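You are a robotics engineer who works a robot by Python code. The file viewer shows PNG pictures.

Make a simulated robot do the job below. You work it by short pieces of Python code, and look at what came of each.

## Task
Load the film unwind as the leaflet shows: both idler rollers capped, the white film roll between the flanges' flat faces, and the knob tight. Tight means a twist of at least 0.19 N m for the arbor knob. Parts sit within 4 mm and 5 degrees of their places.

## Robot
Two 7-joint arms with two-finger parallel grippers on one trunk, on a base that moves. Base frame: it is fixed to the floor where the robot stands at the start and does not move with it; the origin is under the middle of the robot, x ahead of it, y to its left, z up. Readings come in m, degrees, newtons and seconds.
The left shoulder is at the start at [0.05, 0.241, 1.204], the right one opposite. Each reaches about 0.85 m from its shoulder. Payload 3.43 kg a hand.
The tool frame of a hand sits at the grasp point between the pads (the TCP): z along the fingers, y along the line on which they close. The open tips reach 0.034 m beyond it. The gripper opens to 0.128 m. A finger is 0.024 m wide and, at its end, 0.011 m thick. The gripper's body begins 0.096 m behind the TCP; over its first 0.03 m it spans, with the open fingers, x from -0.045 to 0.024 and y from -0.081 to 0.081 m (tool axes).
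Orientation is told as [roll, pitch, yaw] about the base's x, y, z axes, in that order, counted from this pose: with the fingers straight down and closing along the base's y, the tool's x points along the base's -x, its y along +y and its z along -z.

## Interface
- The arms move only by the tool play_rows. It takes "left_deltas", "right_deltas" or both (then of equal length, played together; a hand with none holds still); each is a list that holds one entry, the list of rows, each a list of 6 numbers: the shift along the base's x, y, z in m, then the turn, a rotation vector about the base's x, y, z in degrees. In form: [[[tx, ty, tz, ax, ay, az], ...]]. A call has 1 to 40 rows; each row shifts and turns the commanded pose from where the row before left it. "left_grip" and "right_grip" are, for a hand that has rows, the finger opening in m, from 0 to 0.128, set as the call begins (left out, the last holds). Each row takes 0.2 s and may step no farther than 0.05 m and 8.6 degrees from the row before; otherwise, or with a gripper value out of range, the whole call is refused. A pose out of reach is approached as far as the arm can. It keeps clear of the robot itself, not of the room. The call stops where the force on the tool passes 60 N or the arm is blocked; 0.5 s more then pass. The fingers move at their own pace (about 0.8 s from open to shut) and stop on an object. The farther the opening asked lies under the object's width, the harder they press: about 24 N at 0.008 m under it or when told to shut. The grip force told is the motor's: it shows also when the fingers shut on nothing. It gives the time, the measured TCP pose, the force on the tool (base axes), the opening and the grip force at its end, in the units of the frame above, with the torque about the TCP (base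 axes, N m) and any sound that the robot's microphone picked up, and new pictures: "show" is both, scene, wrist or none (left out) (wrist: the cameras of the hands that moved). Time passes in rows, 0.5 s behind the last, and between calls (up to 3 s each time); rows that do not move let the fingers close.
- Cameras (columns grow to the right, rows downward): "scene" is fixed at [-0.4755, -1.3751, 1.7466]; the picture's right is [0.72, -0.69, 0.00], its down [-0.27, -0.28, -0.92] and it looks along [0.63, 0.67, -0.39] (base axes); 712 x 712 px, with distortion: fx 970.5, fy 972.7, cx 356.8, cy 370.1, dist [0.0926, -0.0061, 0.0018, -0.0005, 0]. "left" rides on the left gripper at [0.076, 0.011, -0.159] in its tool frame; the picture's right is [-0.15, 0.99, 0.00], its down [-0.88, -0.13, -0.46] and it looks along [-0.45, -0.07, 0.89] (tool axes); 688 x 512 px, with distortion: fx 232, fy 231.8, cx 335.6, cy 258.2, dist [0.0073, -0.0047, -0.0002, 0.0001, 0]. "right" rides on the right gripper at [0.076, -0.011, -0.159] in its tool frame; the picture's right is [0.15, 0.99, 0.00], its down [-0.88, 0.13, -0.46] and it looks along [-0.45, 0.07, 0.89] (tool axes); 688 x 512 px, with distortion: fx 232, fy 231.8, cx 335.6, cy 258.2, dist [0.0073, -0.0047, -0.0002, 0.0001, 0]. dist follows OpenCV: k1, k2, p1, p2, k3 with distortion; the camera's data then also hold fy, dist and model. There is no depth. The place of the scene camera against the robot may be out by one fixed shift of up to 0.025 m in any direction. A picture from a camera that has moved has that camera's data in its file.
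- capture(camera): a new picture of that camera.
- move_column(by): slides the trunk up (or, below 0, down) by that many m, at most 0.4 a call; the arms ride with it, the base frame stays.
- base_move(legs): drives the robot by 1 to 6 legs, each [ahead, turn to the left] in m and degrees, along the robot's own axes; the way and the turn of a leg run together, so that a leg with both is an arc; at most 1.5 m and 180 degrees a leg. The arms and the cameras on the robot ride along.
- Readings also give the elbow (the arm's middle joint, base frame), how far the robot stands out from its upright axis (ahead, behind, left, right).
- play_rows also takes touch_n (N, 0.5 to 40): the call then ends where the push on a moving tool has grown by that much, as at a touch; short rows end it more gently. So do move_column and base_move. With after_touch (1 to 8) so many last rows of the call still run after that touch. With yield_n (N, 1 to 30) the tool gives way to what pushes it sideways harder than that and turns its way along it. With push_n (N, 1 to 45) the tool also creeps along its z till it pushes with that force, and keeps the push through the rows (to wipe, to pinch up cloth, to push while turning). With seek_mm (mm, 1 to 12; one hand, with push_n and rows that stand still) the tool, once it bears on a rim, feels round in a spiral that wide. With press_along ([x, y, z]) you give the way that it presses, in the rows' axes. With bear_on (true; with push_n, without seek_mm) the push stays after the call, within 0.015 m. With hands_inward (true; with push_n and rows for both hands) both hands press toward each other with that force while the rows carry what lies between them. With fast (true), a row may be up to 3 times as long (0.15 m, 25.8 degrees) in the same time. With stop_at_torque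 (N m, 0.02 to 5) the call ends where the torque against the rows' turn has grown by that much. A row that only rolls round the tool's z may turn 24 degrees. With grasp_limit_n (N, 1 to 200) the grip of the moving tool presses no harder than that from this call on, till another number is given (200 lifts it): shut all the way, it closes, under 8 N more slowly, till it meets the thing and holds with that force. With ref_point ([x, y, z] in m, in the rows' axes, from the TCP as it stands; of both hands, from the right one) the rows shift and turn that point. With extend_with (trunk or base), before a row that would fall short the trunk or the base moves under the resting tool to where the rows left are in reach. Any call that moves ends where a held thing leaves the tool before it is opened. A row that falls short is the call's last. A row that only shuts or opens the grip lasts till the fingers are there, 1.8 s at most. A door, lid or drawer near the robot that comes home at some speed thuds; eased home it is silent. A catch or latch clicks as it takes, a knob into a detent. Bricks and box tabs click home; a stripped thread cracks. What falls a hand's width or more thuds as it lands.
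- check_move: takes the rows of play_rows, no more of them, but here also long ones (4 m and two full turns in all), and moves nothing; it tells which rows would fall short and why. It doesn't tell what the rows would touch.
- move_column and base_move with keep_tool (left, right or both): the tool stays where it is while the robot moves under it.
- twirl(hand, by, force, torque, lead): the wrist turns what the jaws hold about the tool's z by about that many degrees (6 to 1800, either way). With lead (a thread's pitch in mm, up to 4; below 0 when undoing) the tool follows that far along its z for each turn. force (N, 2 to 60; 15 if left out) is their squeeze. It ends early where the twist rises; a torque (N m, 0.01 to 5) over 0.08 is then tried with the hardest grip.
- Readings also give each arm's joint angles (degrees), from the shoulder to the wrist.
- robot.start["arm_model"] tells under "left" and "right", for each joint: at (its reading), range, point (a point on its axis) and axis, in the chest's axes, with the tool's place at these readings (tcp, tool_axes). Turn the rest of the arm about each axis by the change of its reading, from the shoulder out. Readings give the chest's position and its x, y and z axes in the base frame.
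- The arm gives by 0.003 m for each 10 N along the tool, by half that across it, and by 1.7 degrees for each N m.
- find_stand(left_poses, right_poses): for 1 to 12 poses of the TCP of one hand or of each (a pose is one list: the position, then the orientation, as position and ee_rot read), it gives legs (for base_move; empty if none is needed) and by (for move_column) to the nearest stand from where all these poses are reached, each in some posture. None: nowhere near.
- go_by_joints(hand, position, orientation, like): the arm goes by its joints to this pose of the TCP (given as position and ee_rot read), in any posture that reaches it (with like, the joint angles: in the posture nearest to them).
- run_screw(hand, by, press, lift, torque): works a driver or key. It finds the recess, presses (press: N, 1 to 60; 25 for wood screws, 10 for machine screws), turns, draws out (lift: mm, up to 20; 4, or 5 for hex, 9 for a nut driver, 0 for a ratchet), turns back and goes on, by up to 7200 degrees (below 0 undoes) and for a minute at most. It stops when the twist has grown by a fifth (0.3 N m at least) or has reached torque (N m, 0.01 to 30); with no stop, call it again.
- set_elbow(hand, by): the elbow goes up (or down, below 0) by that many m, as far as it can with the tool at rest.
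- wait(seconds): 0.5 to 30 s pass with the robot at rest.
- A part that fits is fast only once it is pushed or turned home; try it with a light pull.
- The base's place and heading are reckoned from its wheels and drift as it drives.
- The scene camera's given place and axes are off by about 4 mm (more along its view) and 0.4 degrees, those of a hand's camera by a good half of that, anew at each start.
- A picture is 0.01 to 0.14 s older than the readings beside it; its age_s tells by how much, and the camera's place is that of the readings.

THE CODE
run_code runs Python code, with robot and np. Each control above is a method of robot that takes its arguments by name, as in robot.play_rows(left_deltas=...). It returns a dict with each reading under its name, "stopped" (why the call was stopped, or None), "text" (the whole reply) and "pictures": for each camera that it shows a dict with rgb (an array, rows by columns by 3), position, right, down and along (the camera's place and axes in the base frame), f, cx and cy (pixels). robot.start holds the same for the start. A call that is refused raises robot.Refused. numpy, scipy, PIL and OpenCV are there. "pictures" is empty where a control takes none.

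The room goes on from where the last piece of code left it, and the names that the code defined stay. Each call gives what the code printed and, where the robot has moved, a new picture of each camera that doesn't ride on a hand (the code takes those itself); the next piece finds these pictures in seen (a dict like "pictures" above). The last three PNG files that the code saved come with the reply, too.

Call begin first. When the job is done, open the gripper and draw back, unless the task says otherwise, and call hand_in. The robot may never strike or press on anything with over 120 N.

Request:
begin()

```text
The code runs in /workdir/runs/start0.
clock: 0.0
left_position: [0.3023, 0.0306, 1.3071]
left_ee_rot: [-0.1, 0.0, 0.0]
left_wrist_force: [0.4, -0.1, -0.6]
left_ft_torque: [-0.03, -0.01, 0.0]
left_gripper_width: 0.128
left_grip_force: 0.1
left_joint angles: [131.2, 14.4, -73.9, 86.4, -47.8, 113.9, -92.7]
left_elbow: [0.2748, 0.3003, 1.4074]
right_position: [0.3944, -0.3201, 0.9995]
right_ee_rot: [0.0, 0.0, -0.1]
right_wrist_force: [0.4, -0.8, -0.2]
right_ft_torque: [0.01, 0.03, -0.03]
right_gripper_width: 0.128
right_grip_force: 0.1
right_joint angles: [96.3, 69.6, -91.1, 116.4, -85.9, 93.3, -133.0]
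right_elbow: [0.1784, -0.5256, 1.2156]
trunk travel left (down, up): [-0.375, 0.026]
robot x, y, heading: [0.0014, -0.0022, 0.1]
stands out: [0.443, 0.28, 0.365, 0.587]
chest position: [-0.0006, 0.0001, 1.2036]
chest axes: [[1.0, 0.0, 0.0], [0.0, 1.0, 0.0], [0.0, 0.0, 1.0]]
at 0 s; pictures: scene
```

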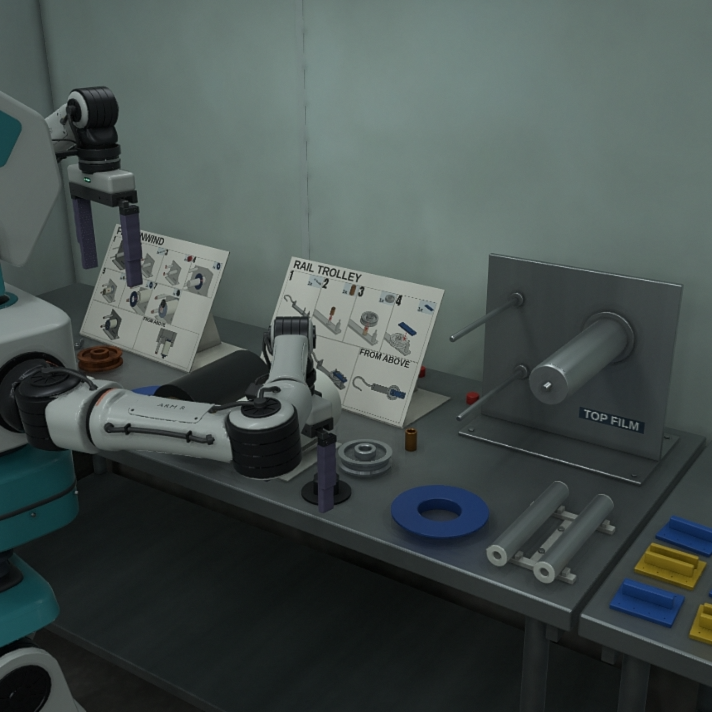

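```python
from PIL import Image
import numpy as np, cv2
print(robot.start.keys())
print(robot.start["arm_model"])
def save(p,name,scale=1,crop=None):
    im=Image.fromarray(p['rgb'] if isinstance(p,dict) else p)
    if crop: im=im.crop(crop)
    if scale!=1: im=im.resize((int(im.width*scale),int(im.height*scale)),Image.LANCZOS)
    im.save(name)
r=robot.capture(camera='left'); print(r['text']); L=r['pictures']['left']
r=robot.capture(camera='right'); R=r['pictures']['right']
print({k:v for k,v in L.items() if k!='rgb'})
save(L,'l.png',1.5); save(R,'r.png',1.5)
S=robot.start['pictures']['scene']
print({k:v for k,v in S.items() if k!='rgb'})
save(S,'s.png',2)
```

```text
dict_keys(['stopped', 'text', 'clock', 'left_position', 'left_ee_rot', 'left_wrist_force', 'left_ft_torque', 'left_gripper_width', 'left_grip_force', 'left_joint angles', 'left_elbow', 'right_position', 'right_ee_rot', 'right_wrist_force', 'right_ft_torque', 'right_gripper_width', 'right_grip_force', 'right_joint angles', 'right_elbow', 'trunk travel left (down, up)', 'robot x, y, heading', 'stands out', 'chest position', 'chest axes', 'pictures', 'arm_model'])
{'left': {'at': [131.22, 14.4, -73.92, 86.38, -47.81, 113.86, -92.66], 'range': [[-66.0, 170.0], [-23.0, 147.0], [-147.0, 147.0], [2.0, 144.0], [-164.0, 164.0], [-115.0, 115.0], [-172.0, 172.0]], 'point': [[0.05, 0.1767, 0.0], [0.05, 0.2411, 0.0], [0.1178, 0.2643, 0.0594], [0.2758, 0.2996, 0.2052], [0.2945, 0.2181, 0.2564], [0.3033, 0.0318, 0.3391], [0.3033, 0.0317, 0.2841]], 'axis': [[0.0, -1.0, 0.0], [-0.659, 0.0, 0.7522], [-0.7286, -0.2486, -0.6383], [0.685, -0.2683, -0.6774], [-0.0431, 0.9132, -0.4053], [0.9989, 0.0471, -0.0001], [0.0, 0.0009, 1.0]], 'slides': [False, False, False, False, False, False, False], 'tcp': [0.3033, 0.0316, 0.1031], 'tool_axes':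 [[-1.0, -0.0007, 0.0], [-0.0007, 1.0, -0.0009], [0.0, -0.0009, -1.0]]}, 'right': {'at': [96.3, 69.61, -91.13, 116.41, -85.9, 93.29, -132.99], 'range': [[-66.0, 170.0], [-23.0, 147.0], [-147.0, 147.0], [2.0, 144.0], [-164.0, 164.0], [-115.0, 115.0], [-172.0, 172.0]], 'point': [[0.05, -0.1768, 0.0], [0.05, -0.2412, 0.0], [0.0822, -0.3283, 0.0036], [0.176, -0.5248, 0.0135], [0.256, -0.4685, 0.0205], [0.3952, -0.3198, 0.0322], [0.3952, -0.3198, -0.0228]], 'axis': [[0.0, -1.0, 0.0], [0.1098, 0.0, -0.994], [0.3463, -0.9373, 0.0382], [-0.0914, 0.0069, 0.9958], [0.6822, 0.7289, 0.0576], [-0.7301, 0.6833, 0.0001], [0.0, 0.0002, -1.0]], 'slides': [False, False, False, False, False, False, False], 'tcp': [0.3952, -0.3197, -0.2038], 'tool_axes': [[-1.0, 0.002, 0.0], [0.002, 1.0, 0.0002], [0.0, 0.0002, -1.0]]}}
taken
{'position': array([0.2264, 0.0435, 1.4661]), 'right': array([ 0.1461,  0.9892, -0.002 ]), 'down': array([ 0.8805, -0.1292,  0.456 ]), 'along': array([ 0.4508, -0.0683, -0.89  ]), 'f': 232.0, 'cx': 335.6, 'cy': 258.2, 'fy': 231.8, 'dist': array([ 0.0073, -0.0047, -0.0002,  0.0001,  0.    ]), 'model': 'radial', 'age_s': 0.109}
{'position': array([-0.4755, -1.3751,  1.7466]), 'right': array([ 0.7238, -0.69  ,  0.    ]), 'down': array([-0.2705, -0.2838, -0.9199]), 'along': array([ 0.6347,  0.6659, -0.3921]), 'f': 970.5, 'cx': 356.8, 'cy': 370.1, 'fy': 972.7, 'dist': array([ 0.0926, -0.0061,  0.0018, -0.0005,  0.    ]), 'model': 'radial', 'age_s': 0.101}
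at 0 s; pictures: l.png, r.png, s.png
```

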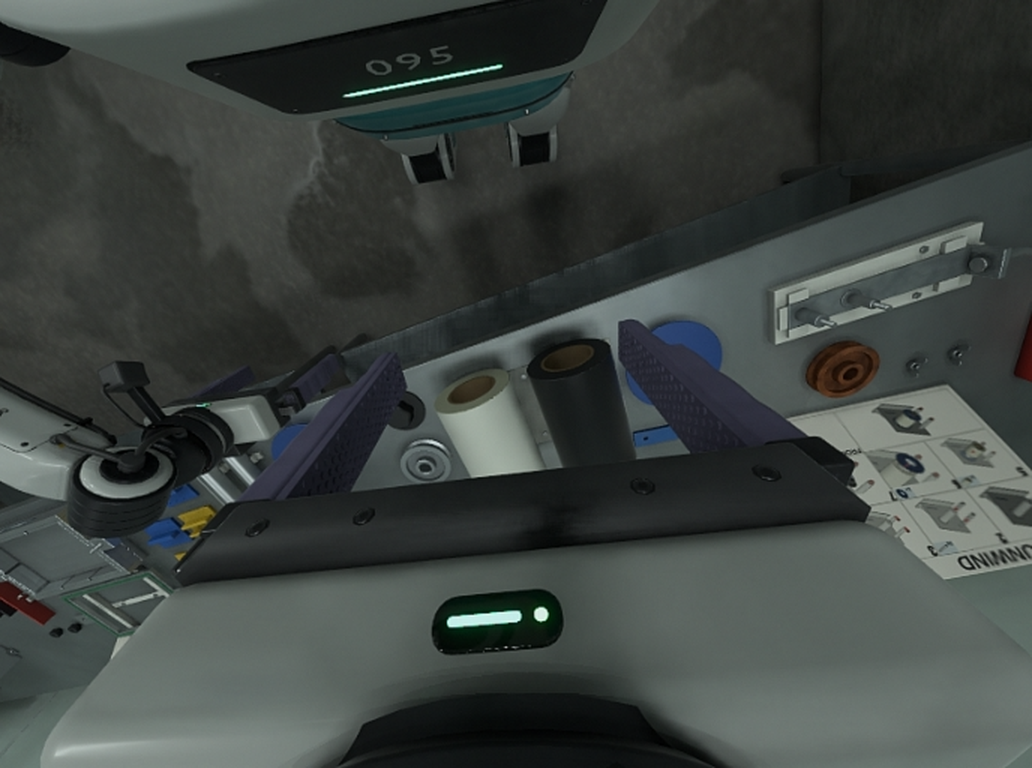

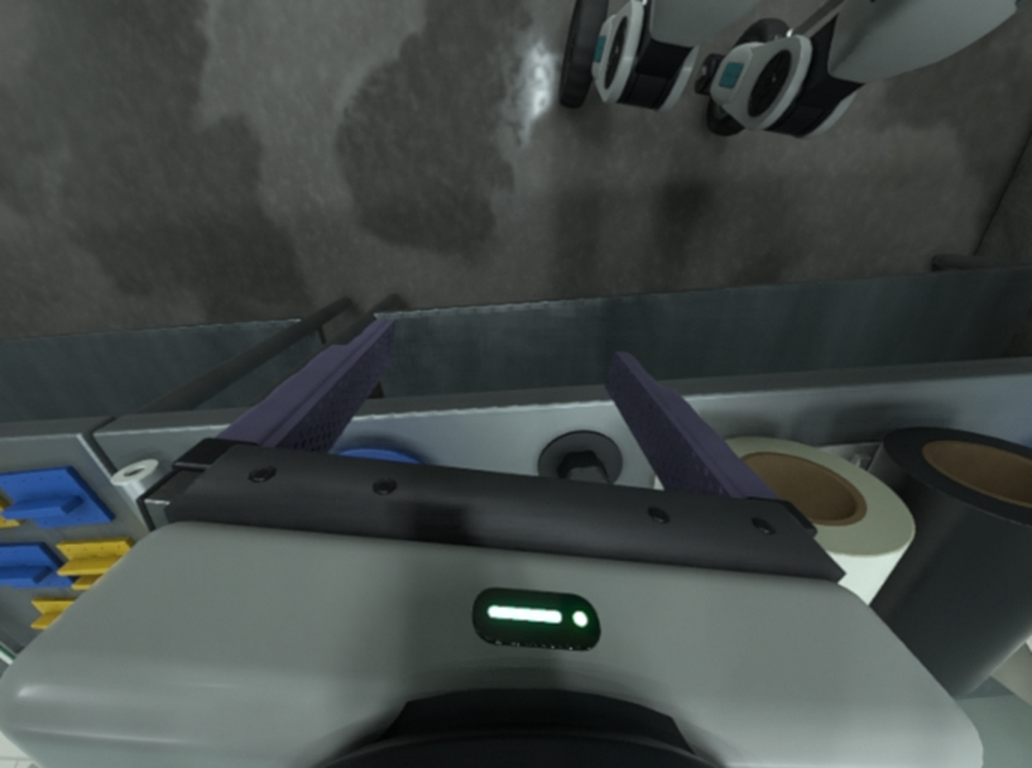

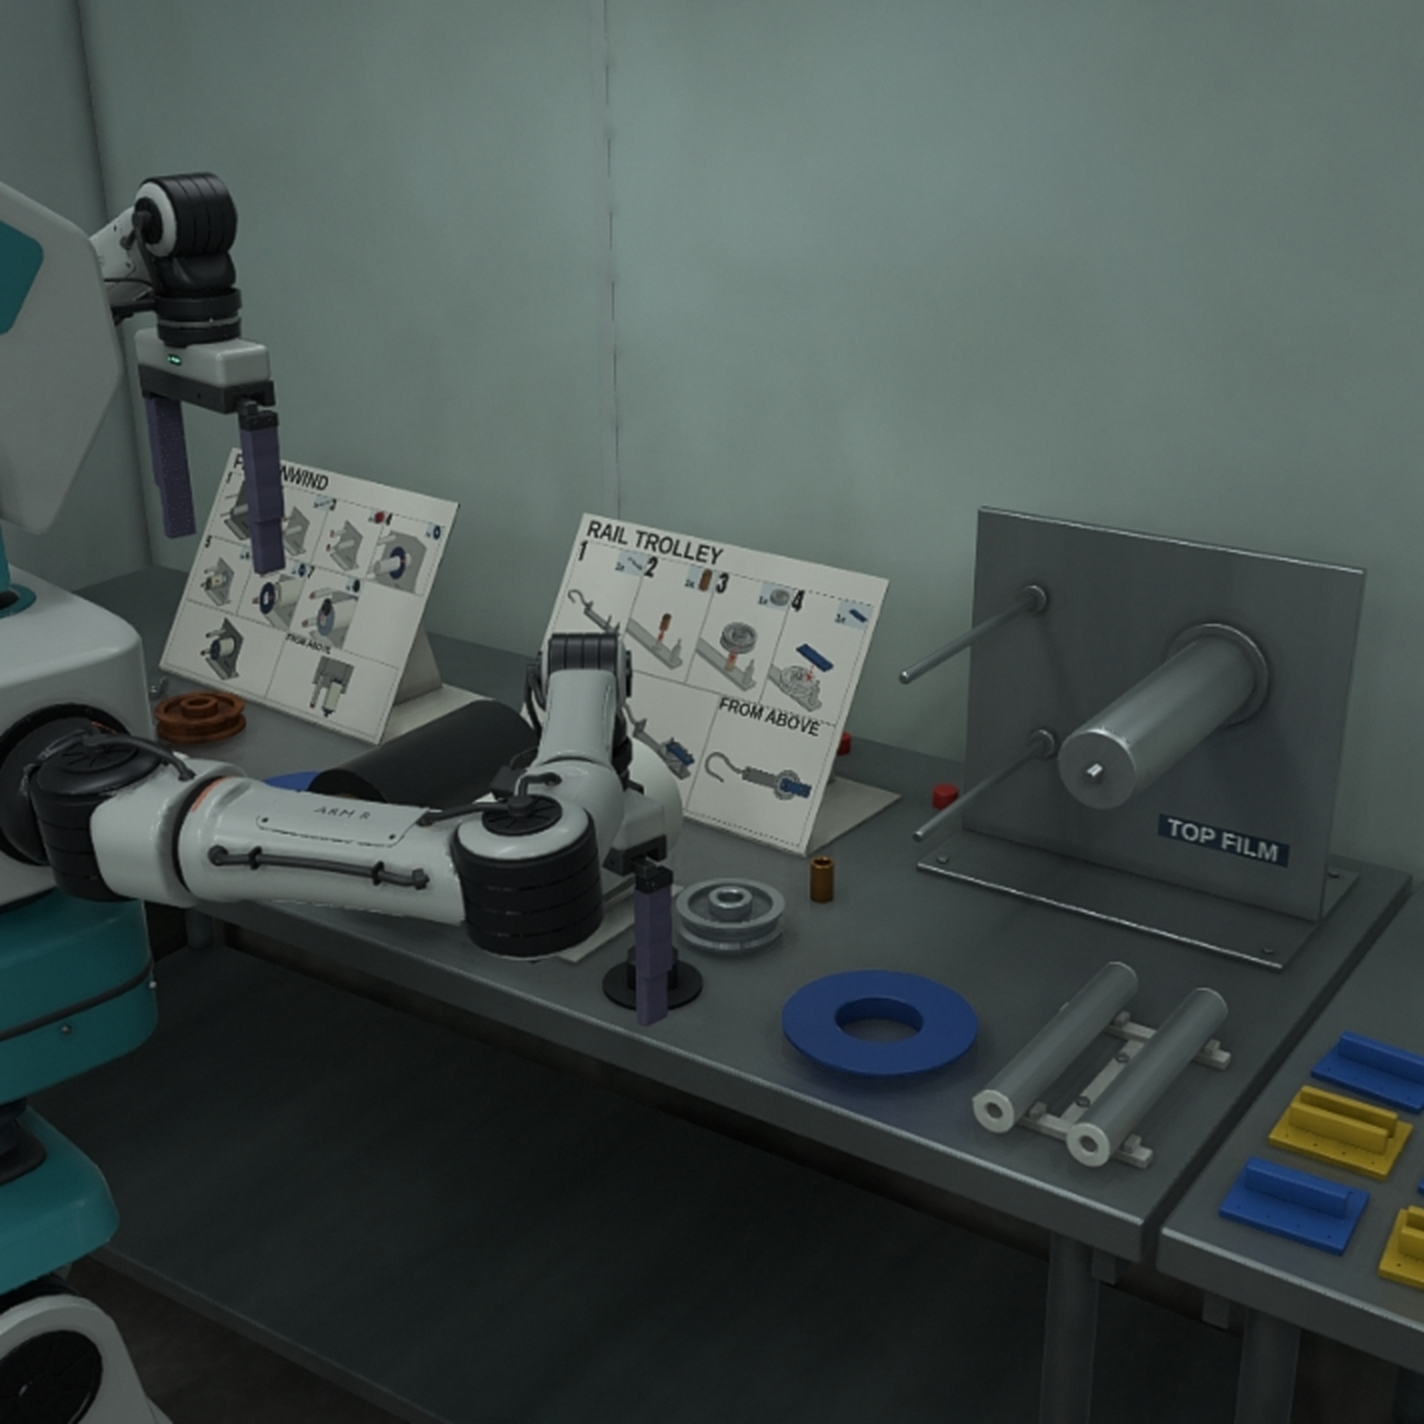

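```python
from scipy.spatial.transform import Rotation as Rot
np.set_printoptions(precision=4,suppress=True,linewidth=150)
R0=np.diag([-1.,1,-1])
def rpy2R(rpy): return Rot.from_euler('xyz',rpy,degrees=True).as_matrix()@R0
def R2rpy(Rm): return Rot.from_matrix(Rm@R0.T).as_euler('xyz',degrees=True)
def Kd(p): return np.array([[p['f'],0,p['cx']],[0,p.get('fy',p['f']),p['cy']],[0,0,1.]]),np.array(p['dist'],float)
def camR(p):
    M=np.array([p['right'],p['down'],p['along']],float)
    u,s,vt=np.linalg.svd(M); return u@vt
def ray(p,uv):
    K,d=Kd(p); n=cv2.undistortPoints(np.array([[uv]],float),K,d)[0,0]
    v=camR(p).T@np.array([n[0],n[1],1.]); return np.array(p['position'],float),v/np.linalg.norm(v)
def proj(p,X):
    K,d=Kd(p); X=np.atleast_2d(np.array(X,float)); Xc=(X-p['position'])@camR(p).T
    return cv2.projectPoints(Xc,np.zeros(3),np.zeros(3),K,d)[0][:,0]
def onplane(p,uv,val,ax=2):
    o,v=ray(p,uv); return o+v*(val-o[ax])/v[ax]
def tri(obs):
    A=np.zeros((3,3));b=np.zeros(3)
    for p,uv in obs:
        o,v=ray(p,uv);M=np.eye(3)-np.outer(v,v);A+=M;b+=M@o
    X=np.linalg.solve(A,b)
    return X,[np.round(proj(p,X)[0]-np.array(uv),1) for p,uv in obs]
print('pulley',tri([(S,(365.5,449)),(L,(425/1.5,465/1.5))]))
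print('brown pulley',tri([(S,(100,352)),(L,(851/1.5,373/1.5))]))
print('knob',tri([(S,(326,491)),(R,(580/1.5,462/1.5)),(L,(405/1.5,410/1.5))]))
print('table corner',tri([(S,(1142/2,1222/2)),(R,(92/1.5,432/1.5))]))
```

```text
pulley (array([ 0.6783, -0.1923,  0.8814]), [array([ 1.2, -1.4]), array([ 0.2, -1.1])])
brown pulley (array([0.6061, 0.6719, 0.8461]), [array([ 0.8, -0.2]), array([ 0.4, -0.6])])
knob (array([ 0.5592, -0.2101,  0.8465]), [array([ 0.9, -2.2]), array([-1.6, -0.6]), array([ 0.7, -1.2])])
table corner (array([ 0.5858, -0.7267,  0.8513]), [array([ 1.8, -2.8]), array([ 1.9, -3. ])])
at 0 s; pictures: none, as the robot has not moved
```

```python
zt=0.845
for n,uv in dict(leafL=(160,668),leafR=(382,742),leaf2R=(805,853),leaf2back=(900,797),standFL=(918,868),standFR=(1281,967),standBR=(1360,873),flange=(880,1030),roll1=(993,1130),roll2=(1088,1160),cap1=(945,805),cap2=(843,752),bush=(822,898),tableBR=(1410,875),tableBL=(150,568),plateBL=(965,828),plateBR=(1322,918)).items():
    print(n,onplane(S,(uv[0]/2,uv[1]/2),zt))
for n,uv in dict(leafTL=(1030,560),leafBL=(945,385),flange2=(680,362),edge1=(600,300),edge2=(1030,145)).items():
    print(n,onplane(L,(uv[0]/1.5,uv[1]/1.5),zt))
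```

```text
leafL [0.6321 0.8196 0.845 ]
leafR [0.6976 0.4221 0.845 ]
leaf2R [ 0.8466 -0.1262  0.845 ]
leaf2back [ 1.0231 -0.1022  0.845 ]
standFL [ 0.9058 -0.2297  0.845 ]
standFR [ 0.9962 -0.5911  0.845 ]
standBR [ 1.2225 -0.5425  0.845 ]
flange [ 0.644  -0.4119  0.845 ]
roll1 [ 0.5974 -0.5747  0.845 ]
roll2 [ 0.6198 -0.6507  0.845 ]
cap1 [ 1.0431 -0.15    0.845 ]
cap2 [1.0693 0.0265 0.845 ]
bush [ 0.7866 -0.2073  0.845 ]
tableBR [ 1.2548 -0.5787  0.845 ]
tableBL [0.8286 1.2021 0.845 ]
plateBL [ 1.0139 -0.2023  0.845 ]
plateBR [ 1.1089 -0.5668  0.845 ]
leafTL [1.2734 1.3381 0.845 ]
leafBL [0.6639 0.8675 0.845 ]
flange2 [0.5362 0.3407 0.845 ]
edge1 [0.3936 0.1908 0.845 ]
edge2 [0.2529 0.8332 0.845 ]
at 0 s; pictures: none, as the robot has not moved
```

```python
state={}
def upd(r):
    for k,v in r.items():
        if k not in('pictures','text'): state[k]=v
    return r
upd(robot.start)
def pose(h): return np.array(state[h+'_position'],float), rpy2R(state[h+'_ee_rot'])
def rows_between(p0,Ra,p1,Rb,step=0.03,ang=6.0,nmin=1):
    dp=np.array(p1)-p0; rv=Rot.from_matrix(Rb@Ra.T).as_rotvec(degrees=True)
    n=max(nmin,int(np.ceil(np.linalg.norm(dp)/step)),int(np.ceil(np.linalg.norm(rv)/ang)))
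    return [list(map(float,np.r_[dp/n,rv/n]))]*n
def rep(r,h=None):
    for hh in ([h] if h else ['left','right']):
        print(hh,'p',r[hh+'_position'],'rot',r[hh+'_ee_rot'],'F',r[hh+'_wrist_force'],'T',r[hh+'_ft_torque'],'w',r[hh+'_gripper_width'],'gf',r[hh+'_grip_force'],'J',r[hh+'_joint angles'])
    if r.get('stopped'): print('STOPPED',r['stopped'])
    extra=[l for l in r['text'].split('\n') if not any(l.startswith(k) for k in ('left_','right_','clock','trunk travel','robot x','stands out','chest'))]
    if extra: print('  |',' | '.join(extra))
def chk(h,p1,Rb):
    p0,Ra=pose(h); rows=rows_between(p0,Ra,p1,Rb,0.05,8)
    r=robot.check_move(**{h+'_deltas':[rows]}); print(r['text']); return r
Rl=rpy2R([0,-50,10])
pl=np.array([0.42,0.58,1.17])-Rl@np.array([0.076,0.011,-0.159]); print(pl)
r=chk('left',pl,Rl); print(r.keys())
```

```text
[0.59   0.5988 1.126 ]
every row is in reach
dict_keys(['stopped', 'text', 'every row is in reach', 'pictures'])
at 0 s; pictures: scene
```

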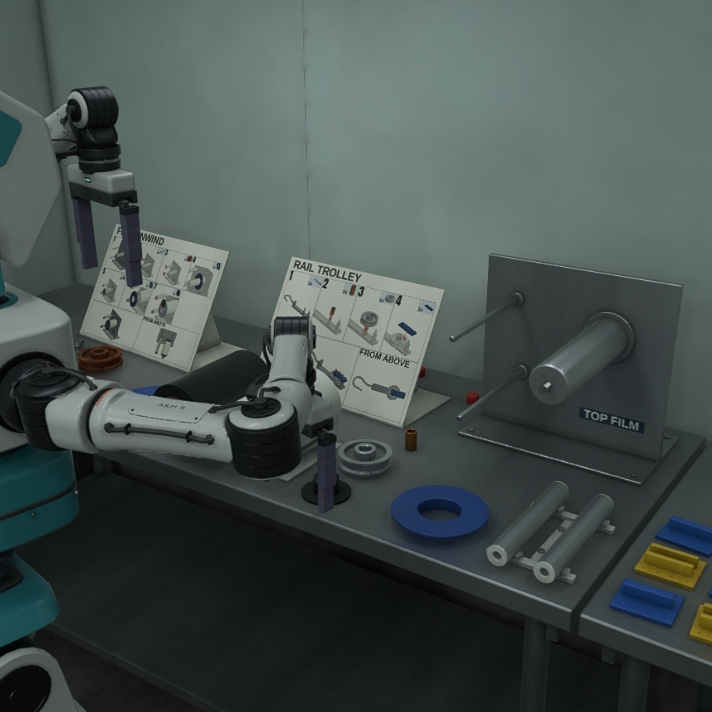

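```python
def play(h,rows,grip=None,quiet=False,**kw):
    a={h+'_deltas':[rows]}
    if grip is not None: a[h+'_grip']=grip
    r=robot.play_rows(**a,**kw); upd(r)
    if not quiet or r.get('stopped'): rep(r,h)
    return r
def goto(h,p1,Rb=None,step=0.03,ang=6.0,grip=None,quiet=False,nmin=1,**kw):
    p0,Ra=pose(h)
    if Rb is None: Rb=Ra
    rows=rows_between(p0,Ra,p1,Rb,step,ang,nmin)
    while rows:
        r=play(h,rows[:40],grip=grip,quiet=quiet,**kw); rows=rows[40:]
        if r.get('stopped'): break
    return r
pics={}
def cap(c,name=None):
    p=robot.capture(camera=c)['pictures'][c]
    if name: pics[name]=p
    return p
goto('left',pl,Rl)
p=cap('left','leaf1'); save(np.ascontiguousarray(p['rgb'][::-1,::-1]),'l.png',2)
```

```text
left p [0.5906, 0.6001, 1.1262] rot [-0.3, -50.0, 10.4] F [0.3, 0.3, -0.1] T [0.04, -0.02, 0.01] w 0.128 gf 0.1 J [110.8, 80.4, -101.3, 79.4, -97.0, 50.4, -168.5]
  | left joints allow a turn about the tool's z of: [0.0, -340.0]
at 5 s; pictures: scene, l.png
```

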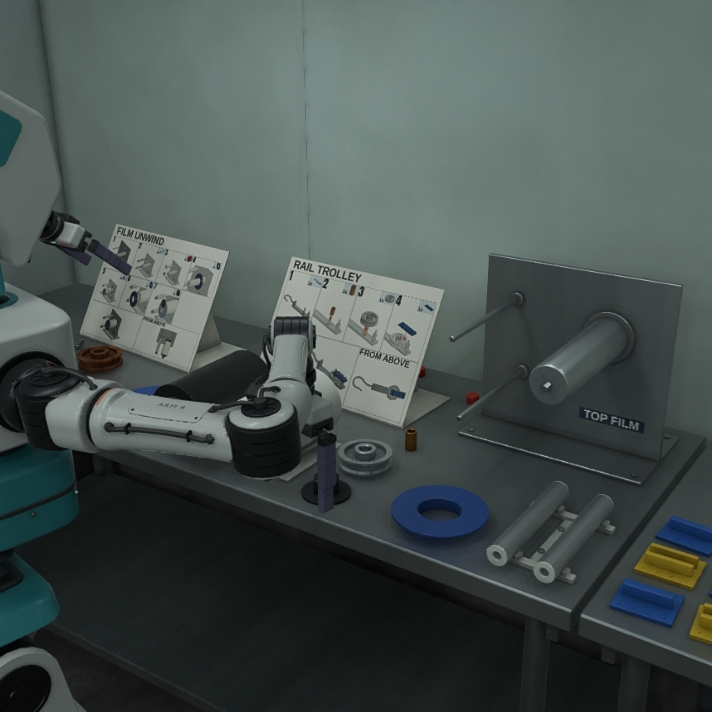

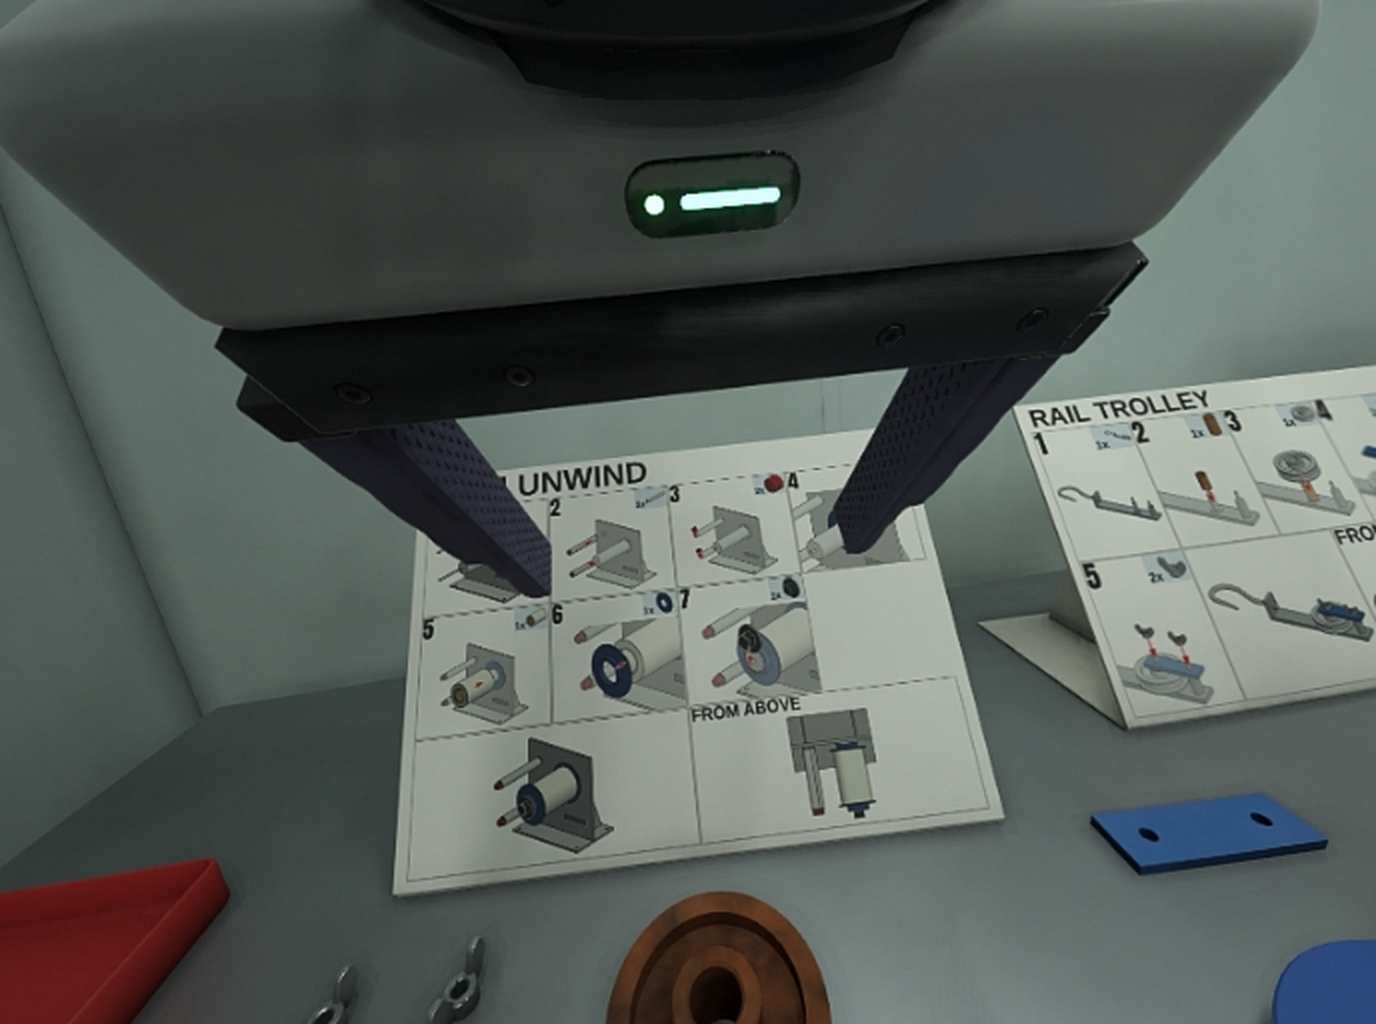

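```python
def fl(u,v,s=2): return (687-(u/s-0.25), 511-(v/s-0.25))
p=pics['leaf1']
BL=tri([(S,(80,334)),(p,fl(393,893))]);BR=tri([(S,(191,371)),(p,fl(1003,818))]);print(BL,BR)
n_=tri([(S,(544/2,650/2)),(p,fl(1013,406))]);
print(tri([(S,(584/2,513/2)),(p,fl(1013,406))]))
print(tri([(S,(327/2,483/2)),(p,fl(645,472))]))
```

```text
(array([0.6743, 0.8871, 0.8198]), [array([ 2.7, -1.6]), array([ 4.1, -6.5])]) (array([0.7043, 0.4237, 0.8489]), [array([ 1.9, -2.5]), array([-1.2, -6.2])])
(array([0.9223, 0.3096, 1.1159]), [array([-0.1, -5.6]), array([-1.8, -6.1])])
(array([0.8039, 0.6661, 1.1019]), [array([-0.8, -5.3]), array([-2.9, -7.3])])
at 5 s; pictures: none, as the robot has not moved
```

```python
CAM={'left':np.array([0.076,0.011,-0.159]),'right':np.array([0.076,-0.011,-0.159])}
Rl=rpy2R([0,-66,10])
pl=np.array([0.545,0.58,1.10])-Rl@CAM['left']; print(pl)
chk('left',pl,Rl)
goto('left',pl,Rl,step=0.02)
p=cap('left','leaf2'); save(np.ascontiguousarray(p['rgb'][::-1,::-1]),'l.png',3,crop=(120,200,600,512))
```

```text
[0.7204 0.5998 1.1048]
every row is in reach
left p [0.7194, 0.5997, 1.1044] rot [0.4, -65.9, 9.4] F [0.2, 0.6, 0.6] T [0.01, -0.01, 0.0] w 0.128 gf 0.0 J [99.5, 61.6, -107.6, 55.3, -88.0, 19.5, -172.6]
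  | left joints allow a turn about the tool's z of: [0.0, -340.0]
at 7 s; pictures: scene, l.png
```

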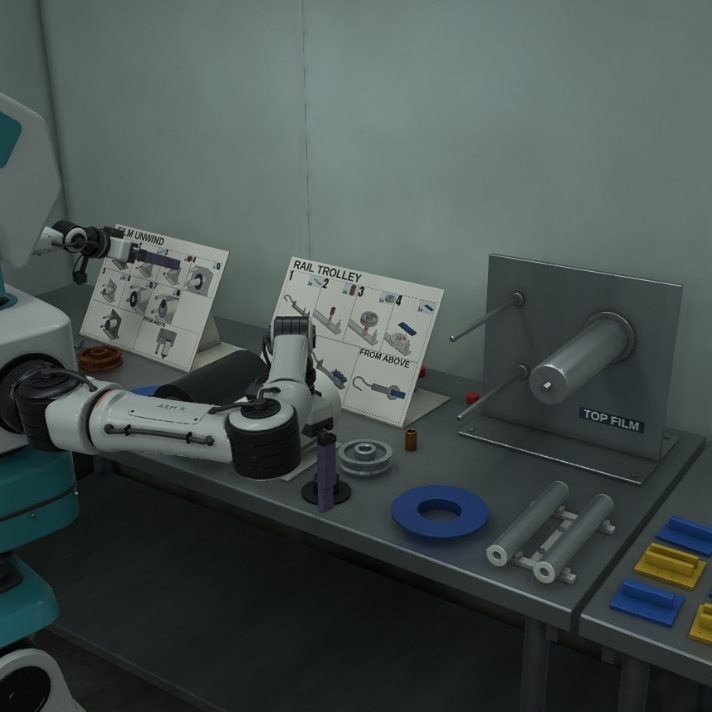

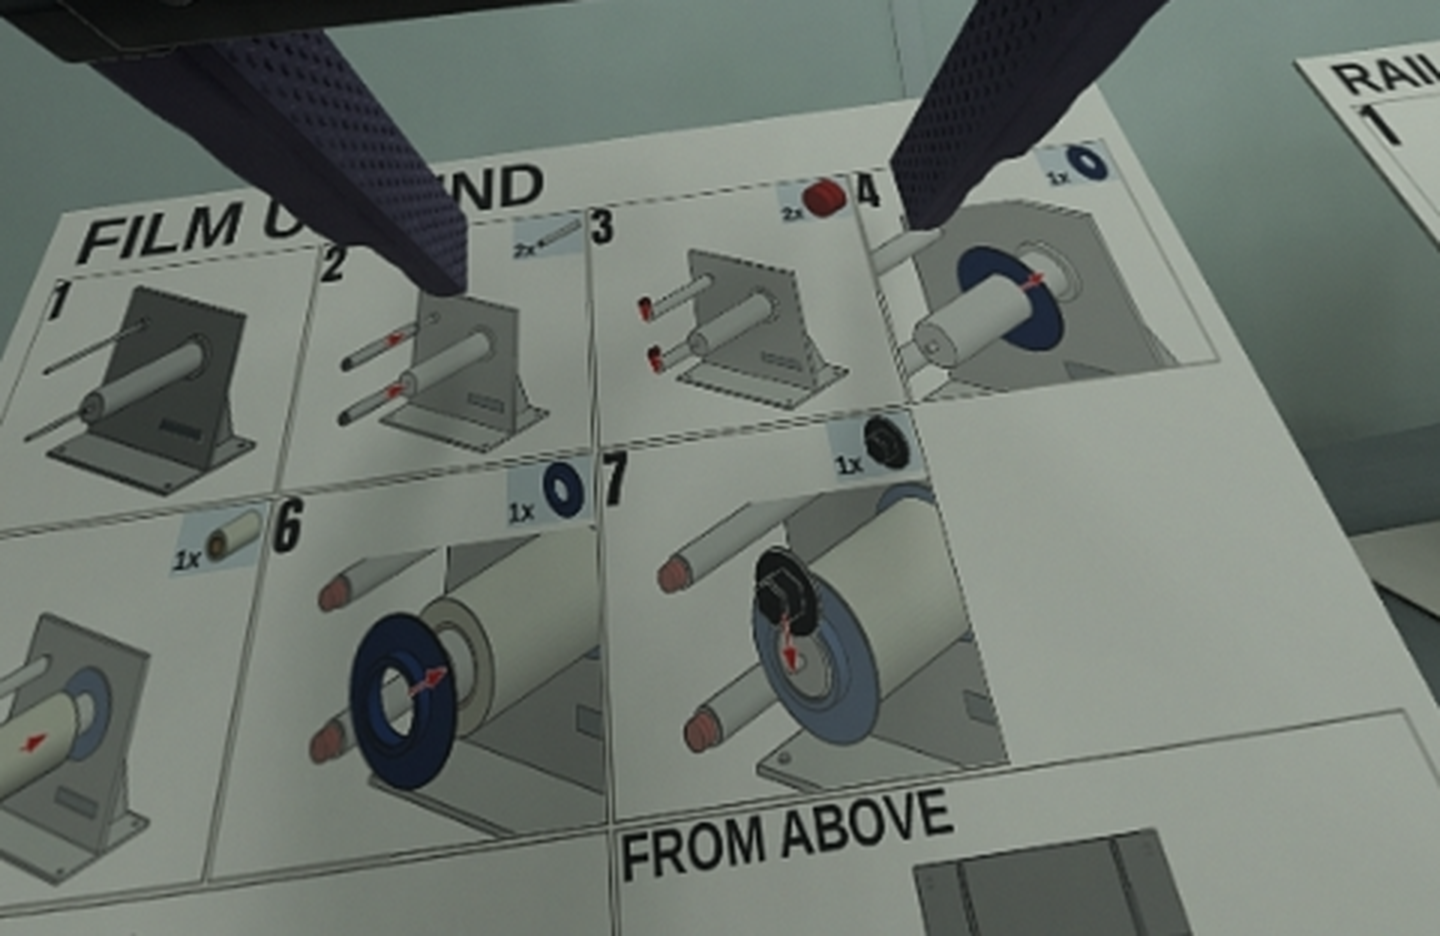

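```python
Rl=rpy2R([0,-55,10])
pl=np.array([0.51,0.56,1.02])-Rl@CAM['left']; print(pl)
p0,_=pose('left')
goto('left',p0+[-0.06,0,0],step=0.02,quiet=True)
chk('left',pl,Rl)
goto('left',pl,Rl,step=0.02)
p=cap('left','leaf3'); save(np.ascontiguousarray(p['rgb'][::-1,::-1]),'l.png',2.5,crop=(40,200,640,512))
```

```text
[0.6831 0.5794 0.9911]
every row is in reach
left p [0.6835, 0.5829, 0.9904] rot [-0.1, -55.5, 9.8] F [-0.5, -1.2, 0.4] T [0.02, -0.02, 0.01] w 0.128 gf 0.1 J [92.4, 63.5, -111.7, 61.3, -94.3, 18.8, -162.5]
  | left joints allow a turn about the tool's z of: [10.0, -330.0]
at 10 s; pictures: scene, l.png
```

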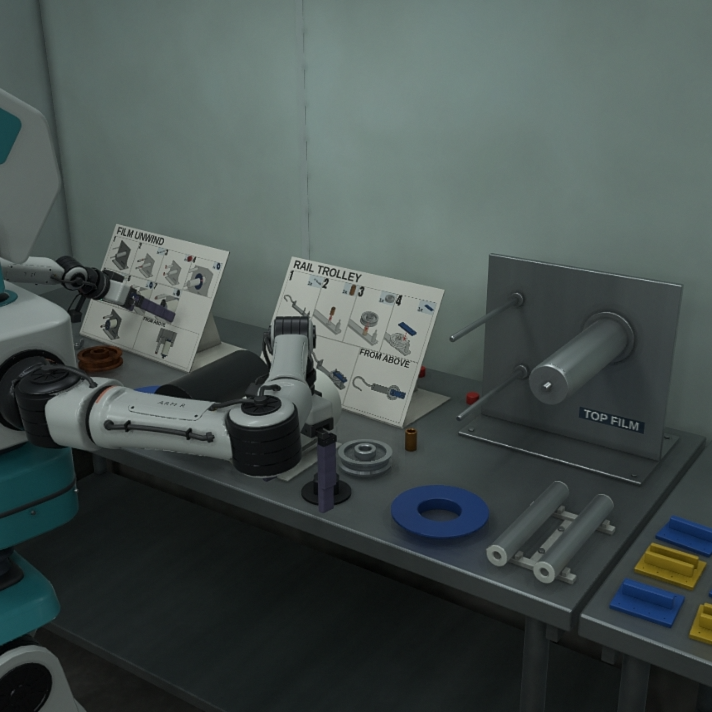

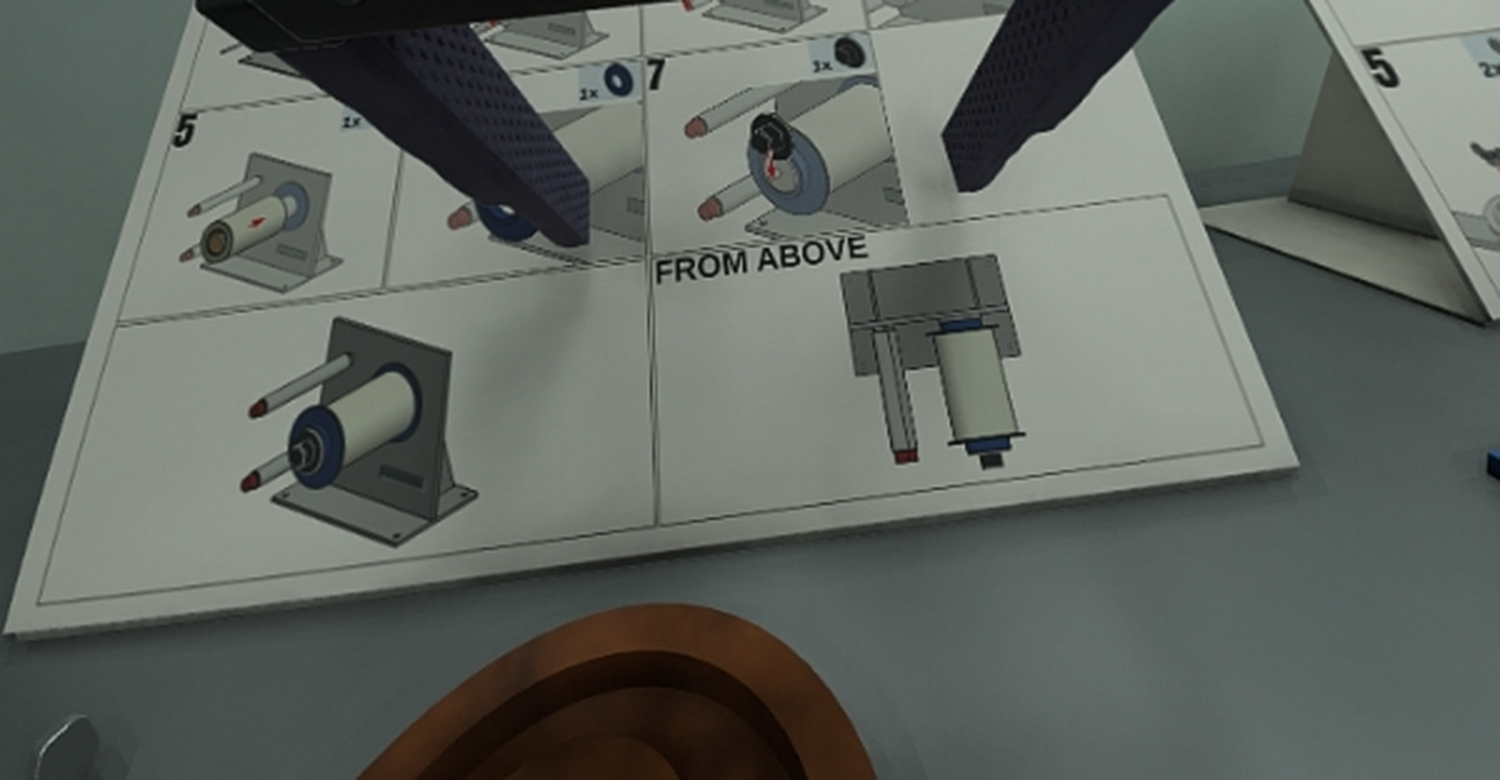

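```python
def flip(p): return np.ascontiguousarray(p['rgb'][::-1,::-1])
p0,_=pose('left')
goto('left',p0+[-0.10,0,0.12],step=0.025,quiet=True)
Rl=rpy2R([0,-35,10])
goto('left',[0.55,0.35,1.13],Rl)
p=cap('left','sv1'); save(flip(p),'l1.png',2)
goto('left',[0.60,0.08,1.15],Rl)
p=cap('left','sv2'); save(flip(p),'l2.png',2)
```

```text
left p [0.5475, 0.3505, 1.132] rot [0.3, -34.8, 10.2] F [0.1, 0.3, -0.4] T [0.02, 0.02, -0.03] w 0.128 gf 0.1 J [120.4, 64.0, -104.2, 106.8, -101.3, 77.7, -126.6]
  | left joints allow a turn about the tool's z of: [40.0, -300.0]
left p [0.6029, 0.0812, 1.15] rot [-0.2, -34.8, 9.9] F [0.2, -0.3, 0.2] T [-0.01, -0.01, 0.01] w 0.128 gf 0.0 J [115.1, 18.4, -99.2, 84.2, -100.0, 82.1, -104.1]
  | left joints allow a turn about the tool's z of: [60.0, -280.0]
at 16 s; pictures: scene, l1.png, l2.png
```

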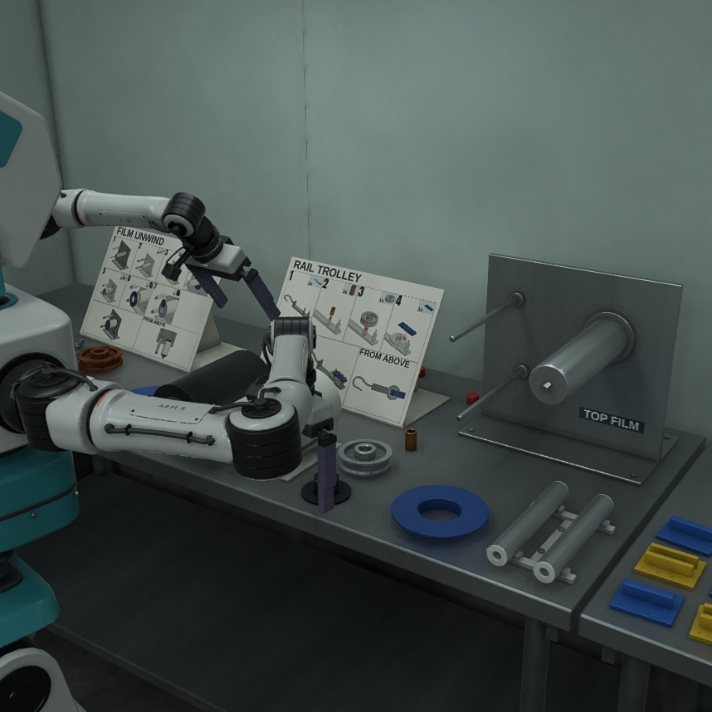

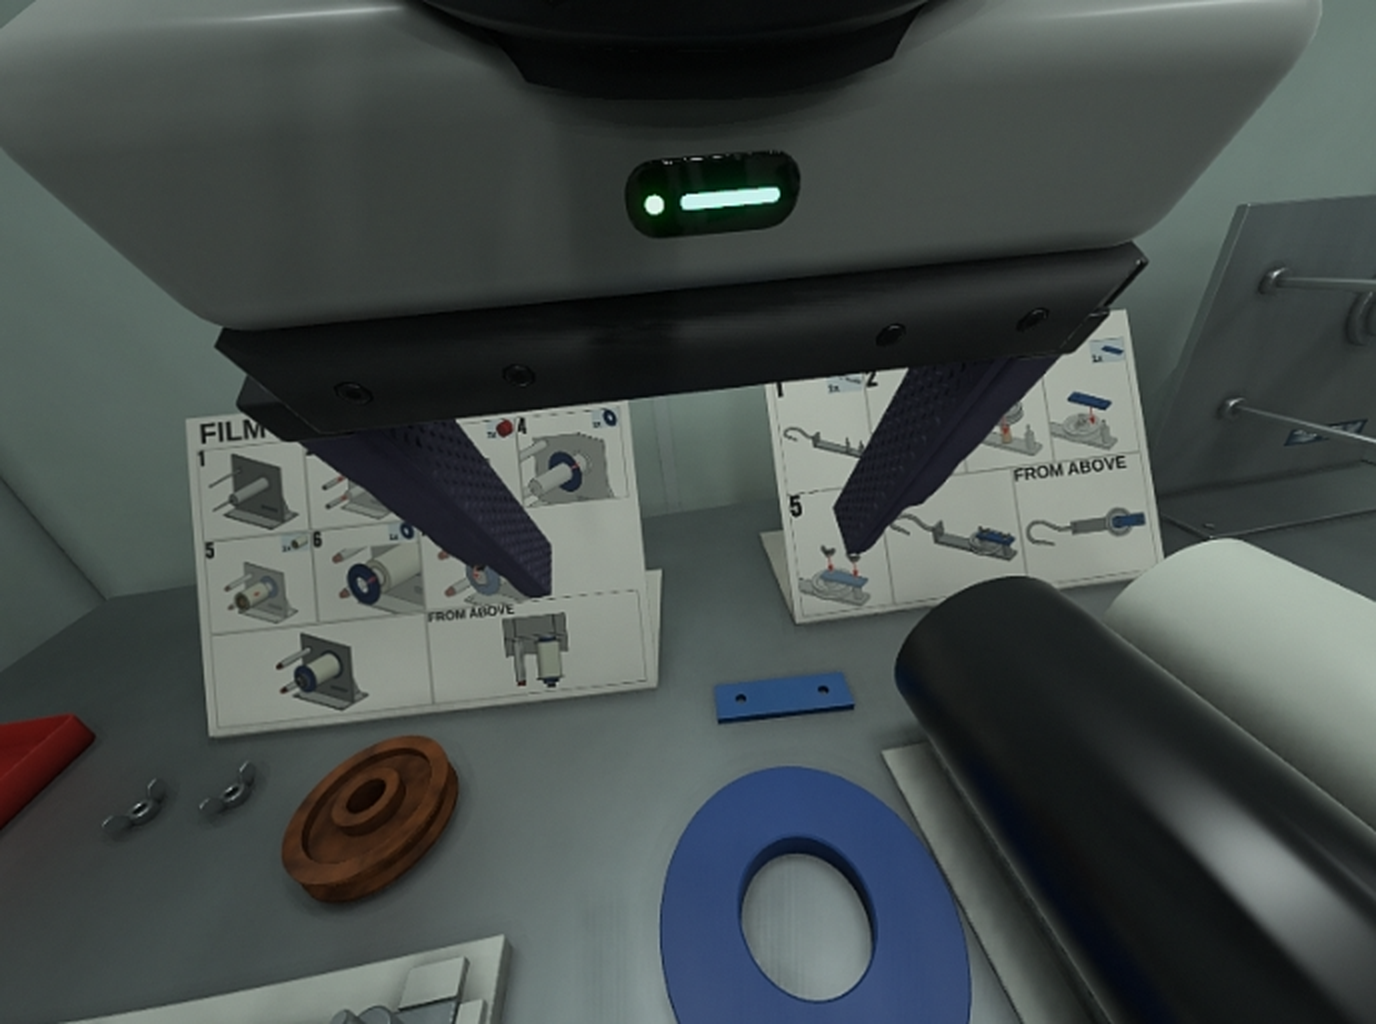

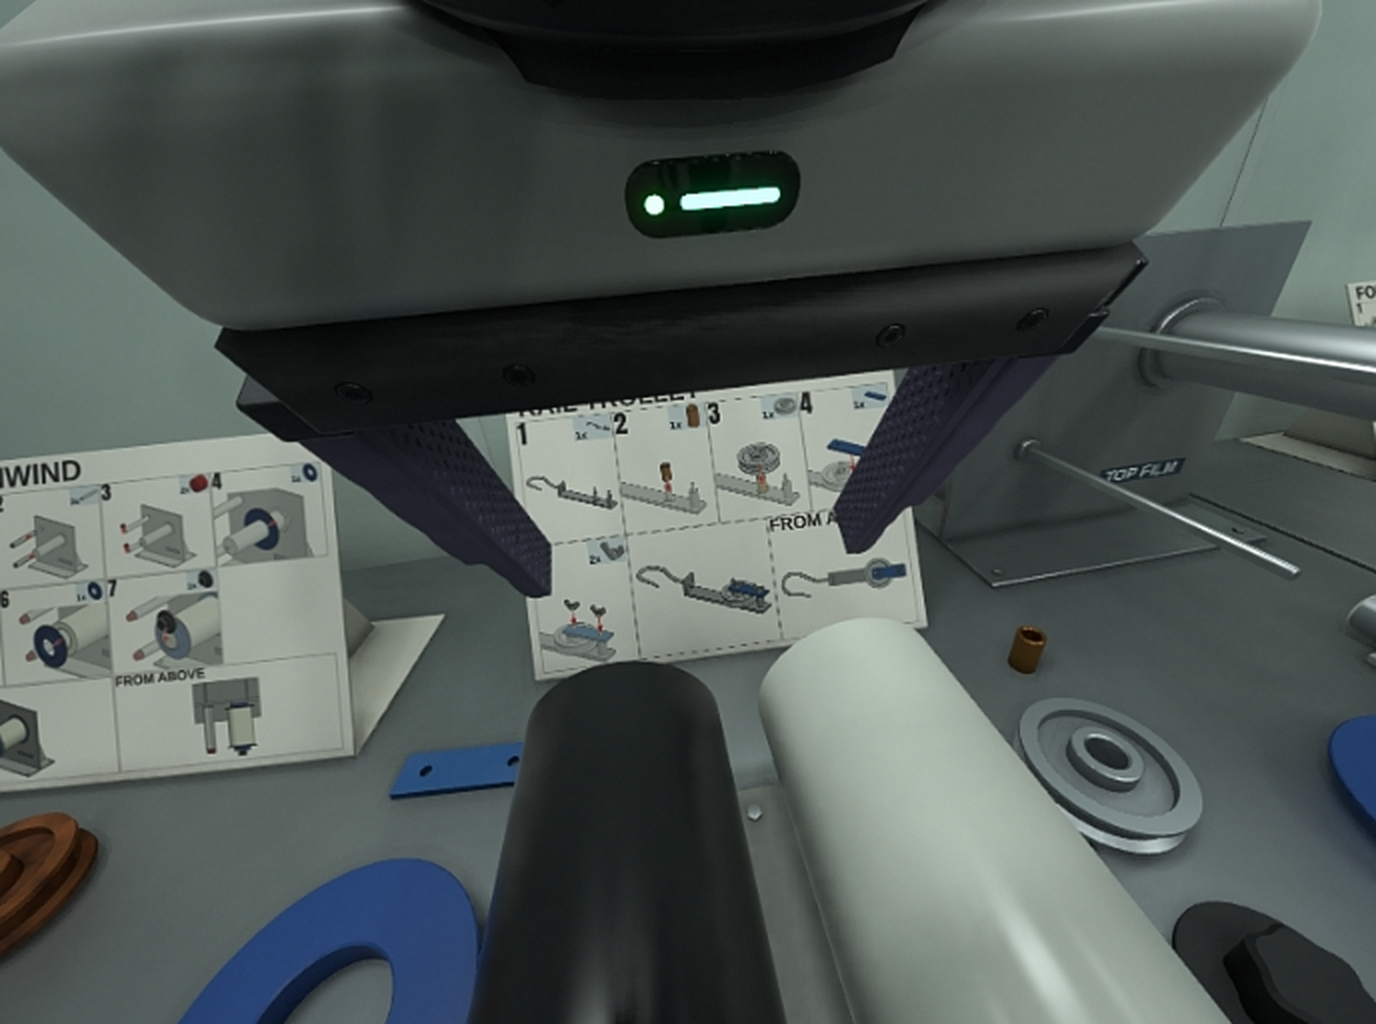

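```python
goto('left',[0.45,0.30,1.20],rpy2R([0,-20,10]),quiet=True)
p=cap('left','sv3'); save(flip(p),'l1.png',2)
Rr=rpy2R([0,-40,13])
chk('right',[0.56,-0.36,1.12],Rr)
goto('right',[0.42,-0.34,1.12],rpy2R([0,-10,5]),quiet=True)
goto('right',[0.58,-0.36,1.12],Rr)
p=cap('right','sv4'); save(flip(p),'r1.png',2)
```

```text
every row is in reach
right p [0.5792, -0.3607, 1.1204] rot [-0.3, -40.0, 13.1] F [0.3, -0.2, -0.3] T [0.02, -0.04, -0.03] w 0.128 gf 0.0 J [97.7, 69.9, -81.4, 100.1, -97.2, 67.1, -161.0]
  | right joints allow a turn about the tool's z of: [330.0, -10.0]
at 22 s; pictures: scene, l1.png, r1.png
```

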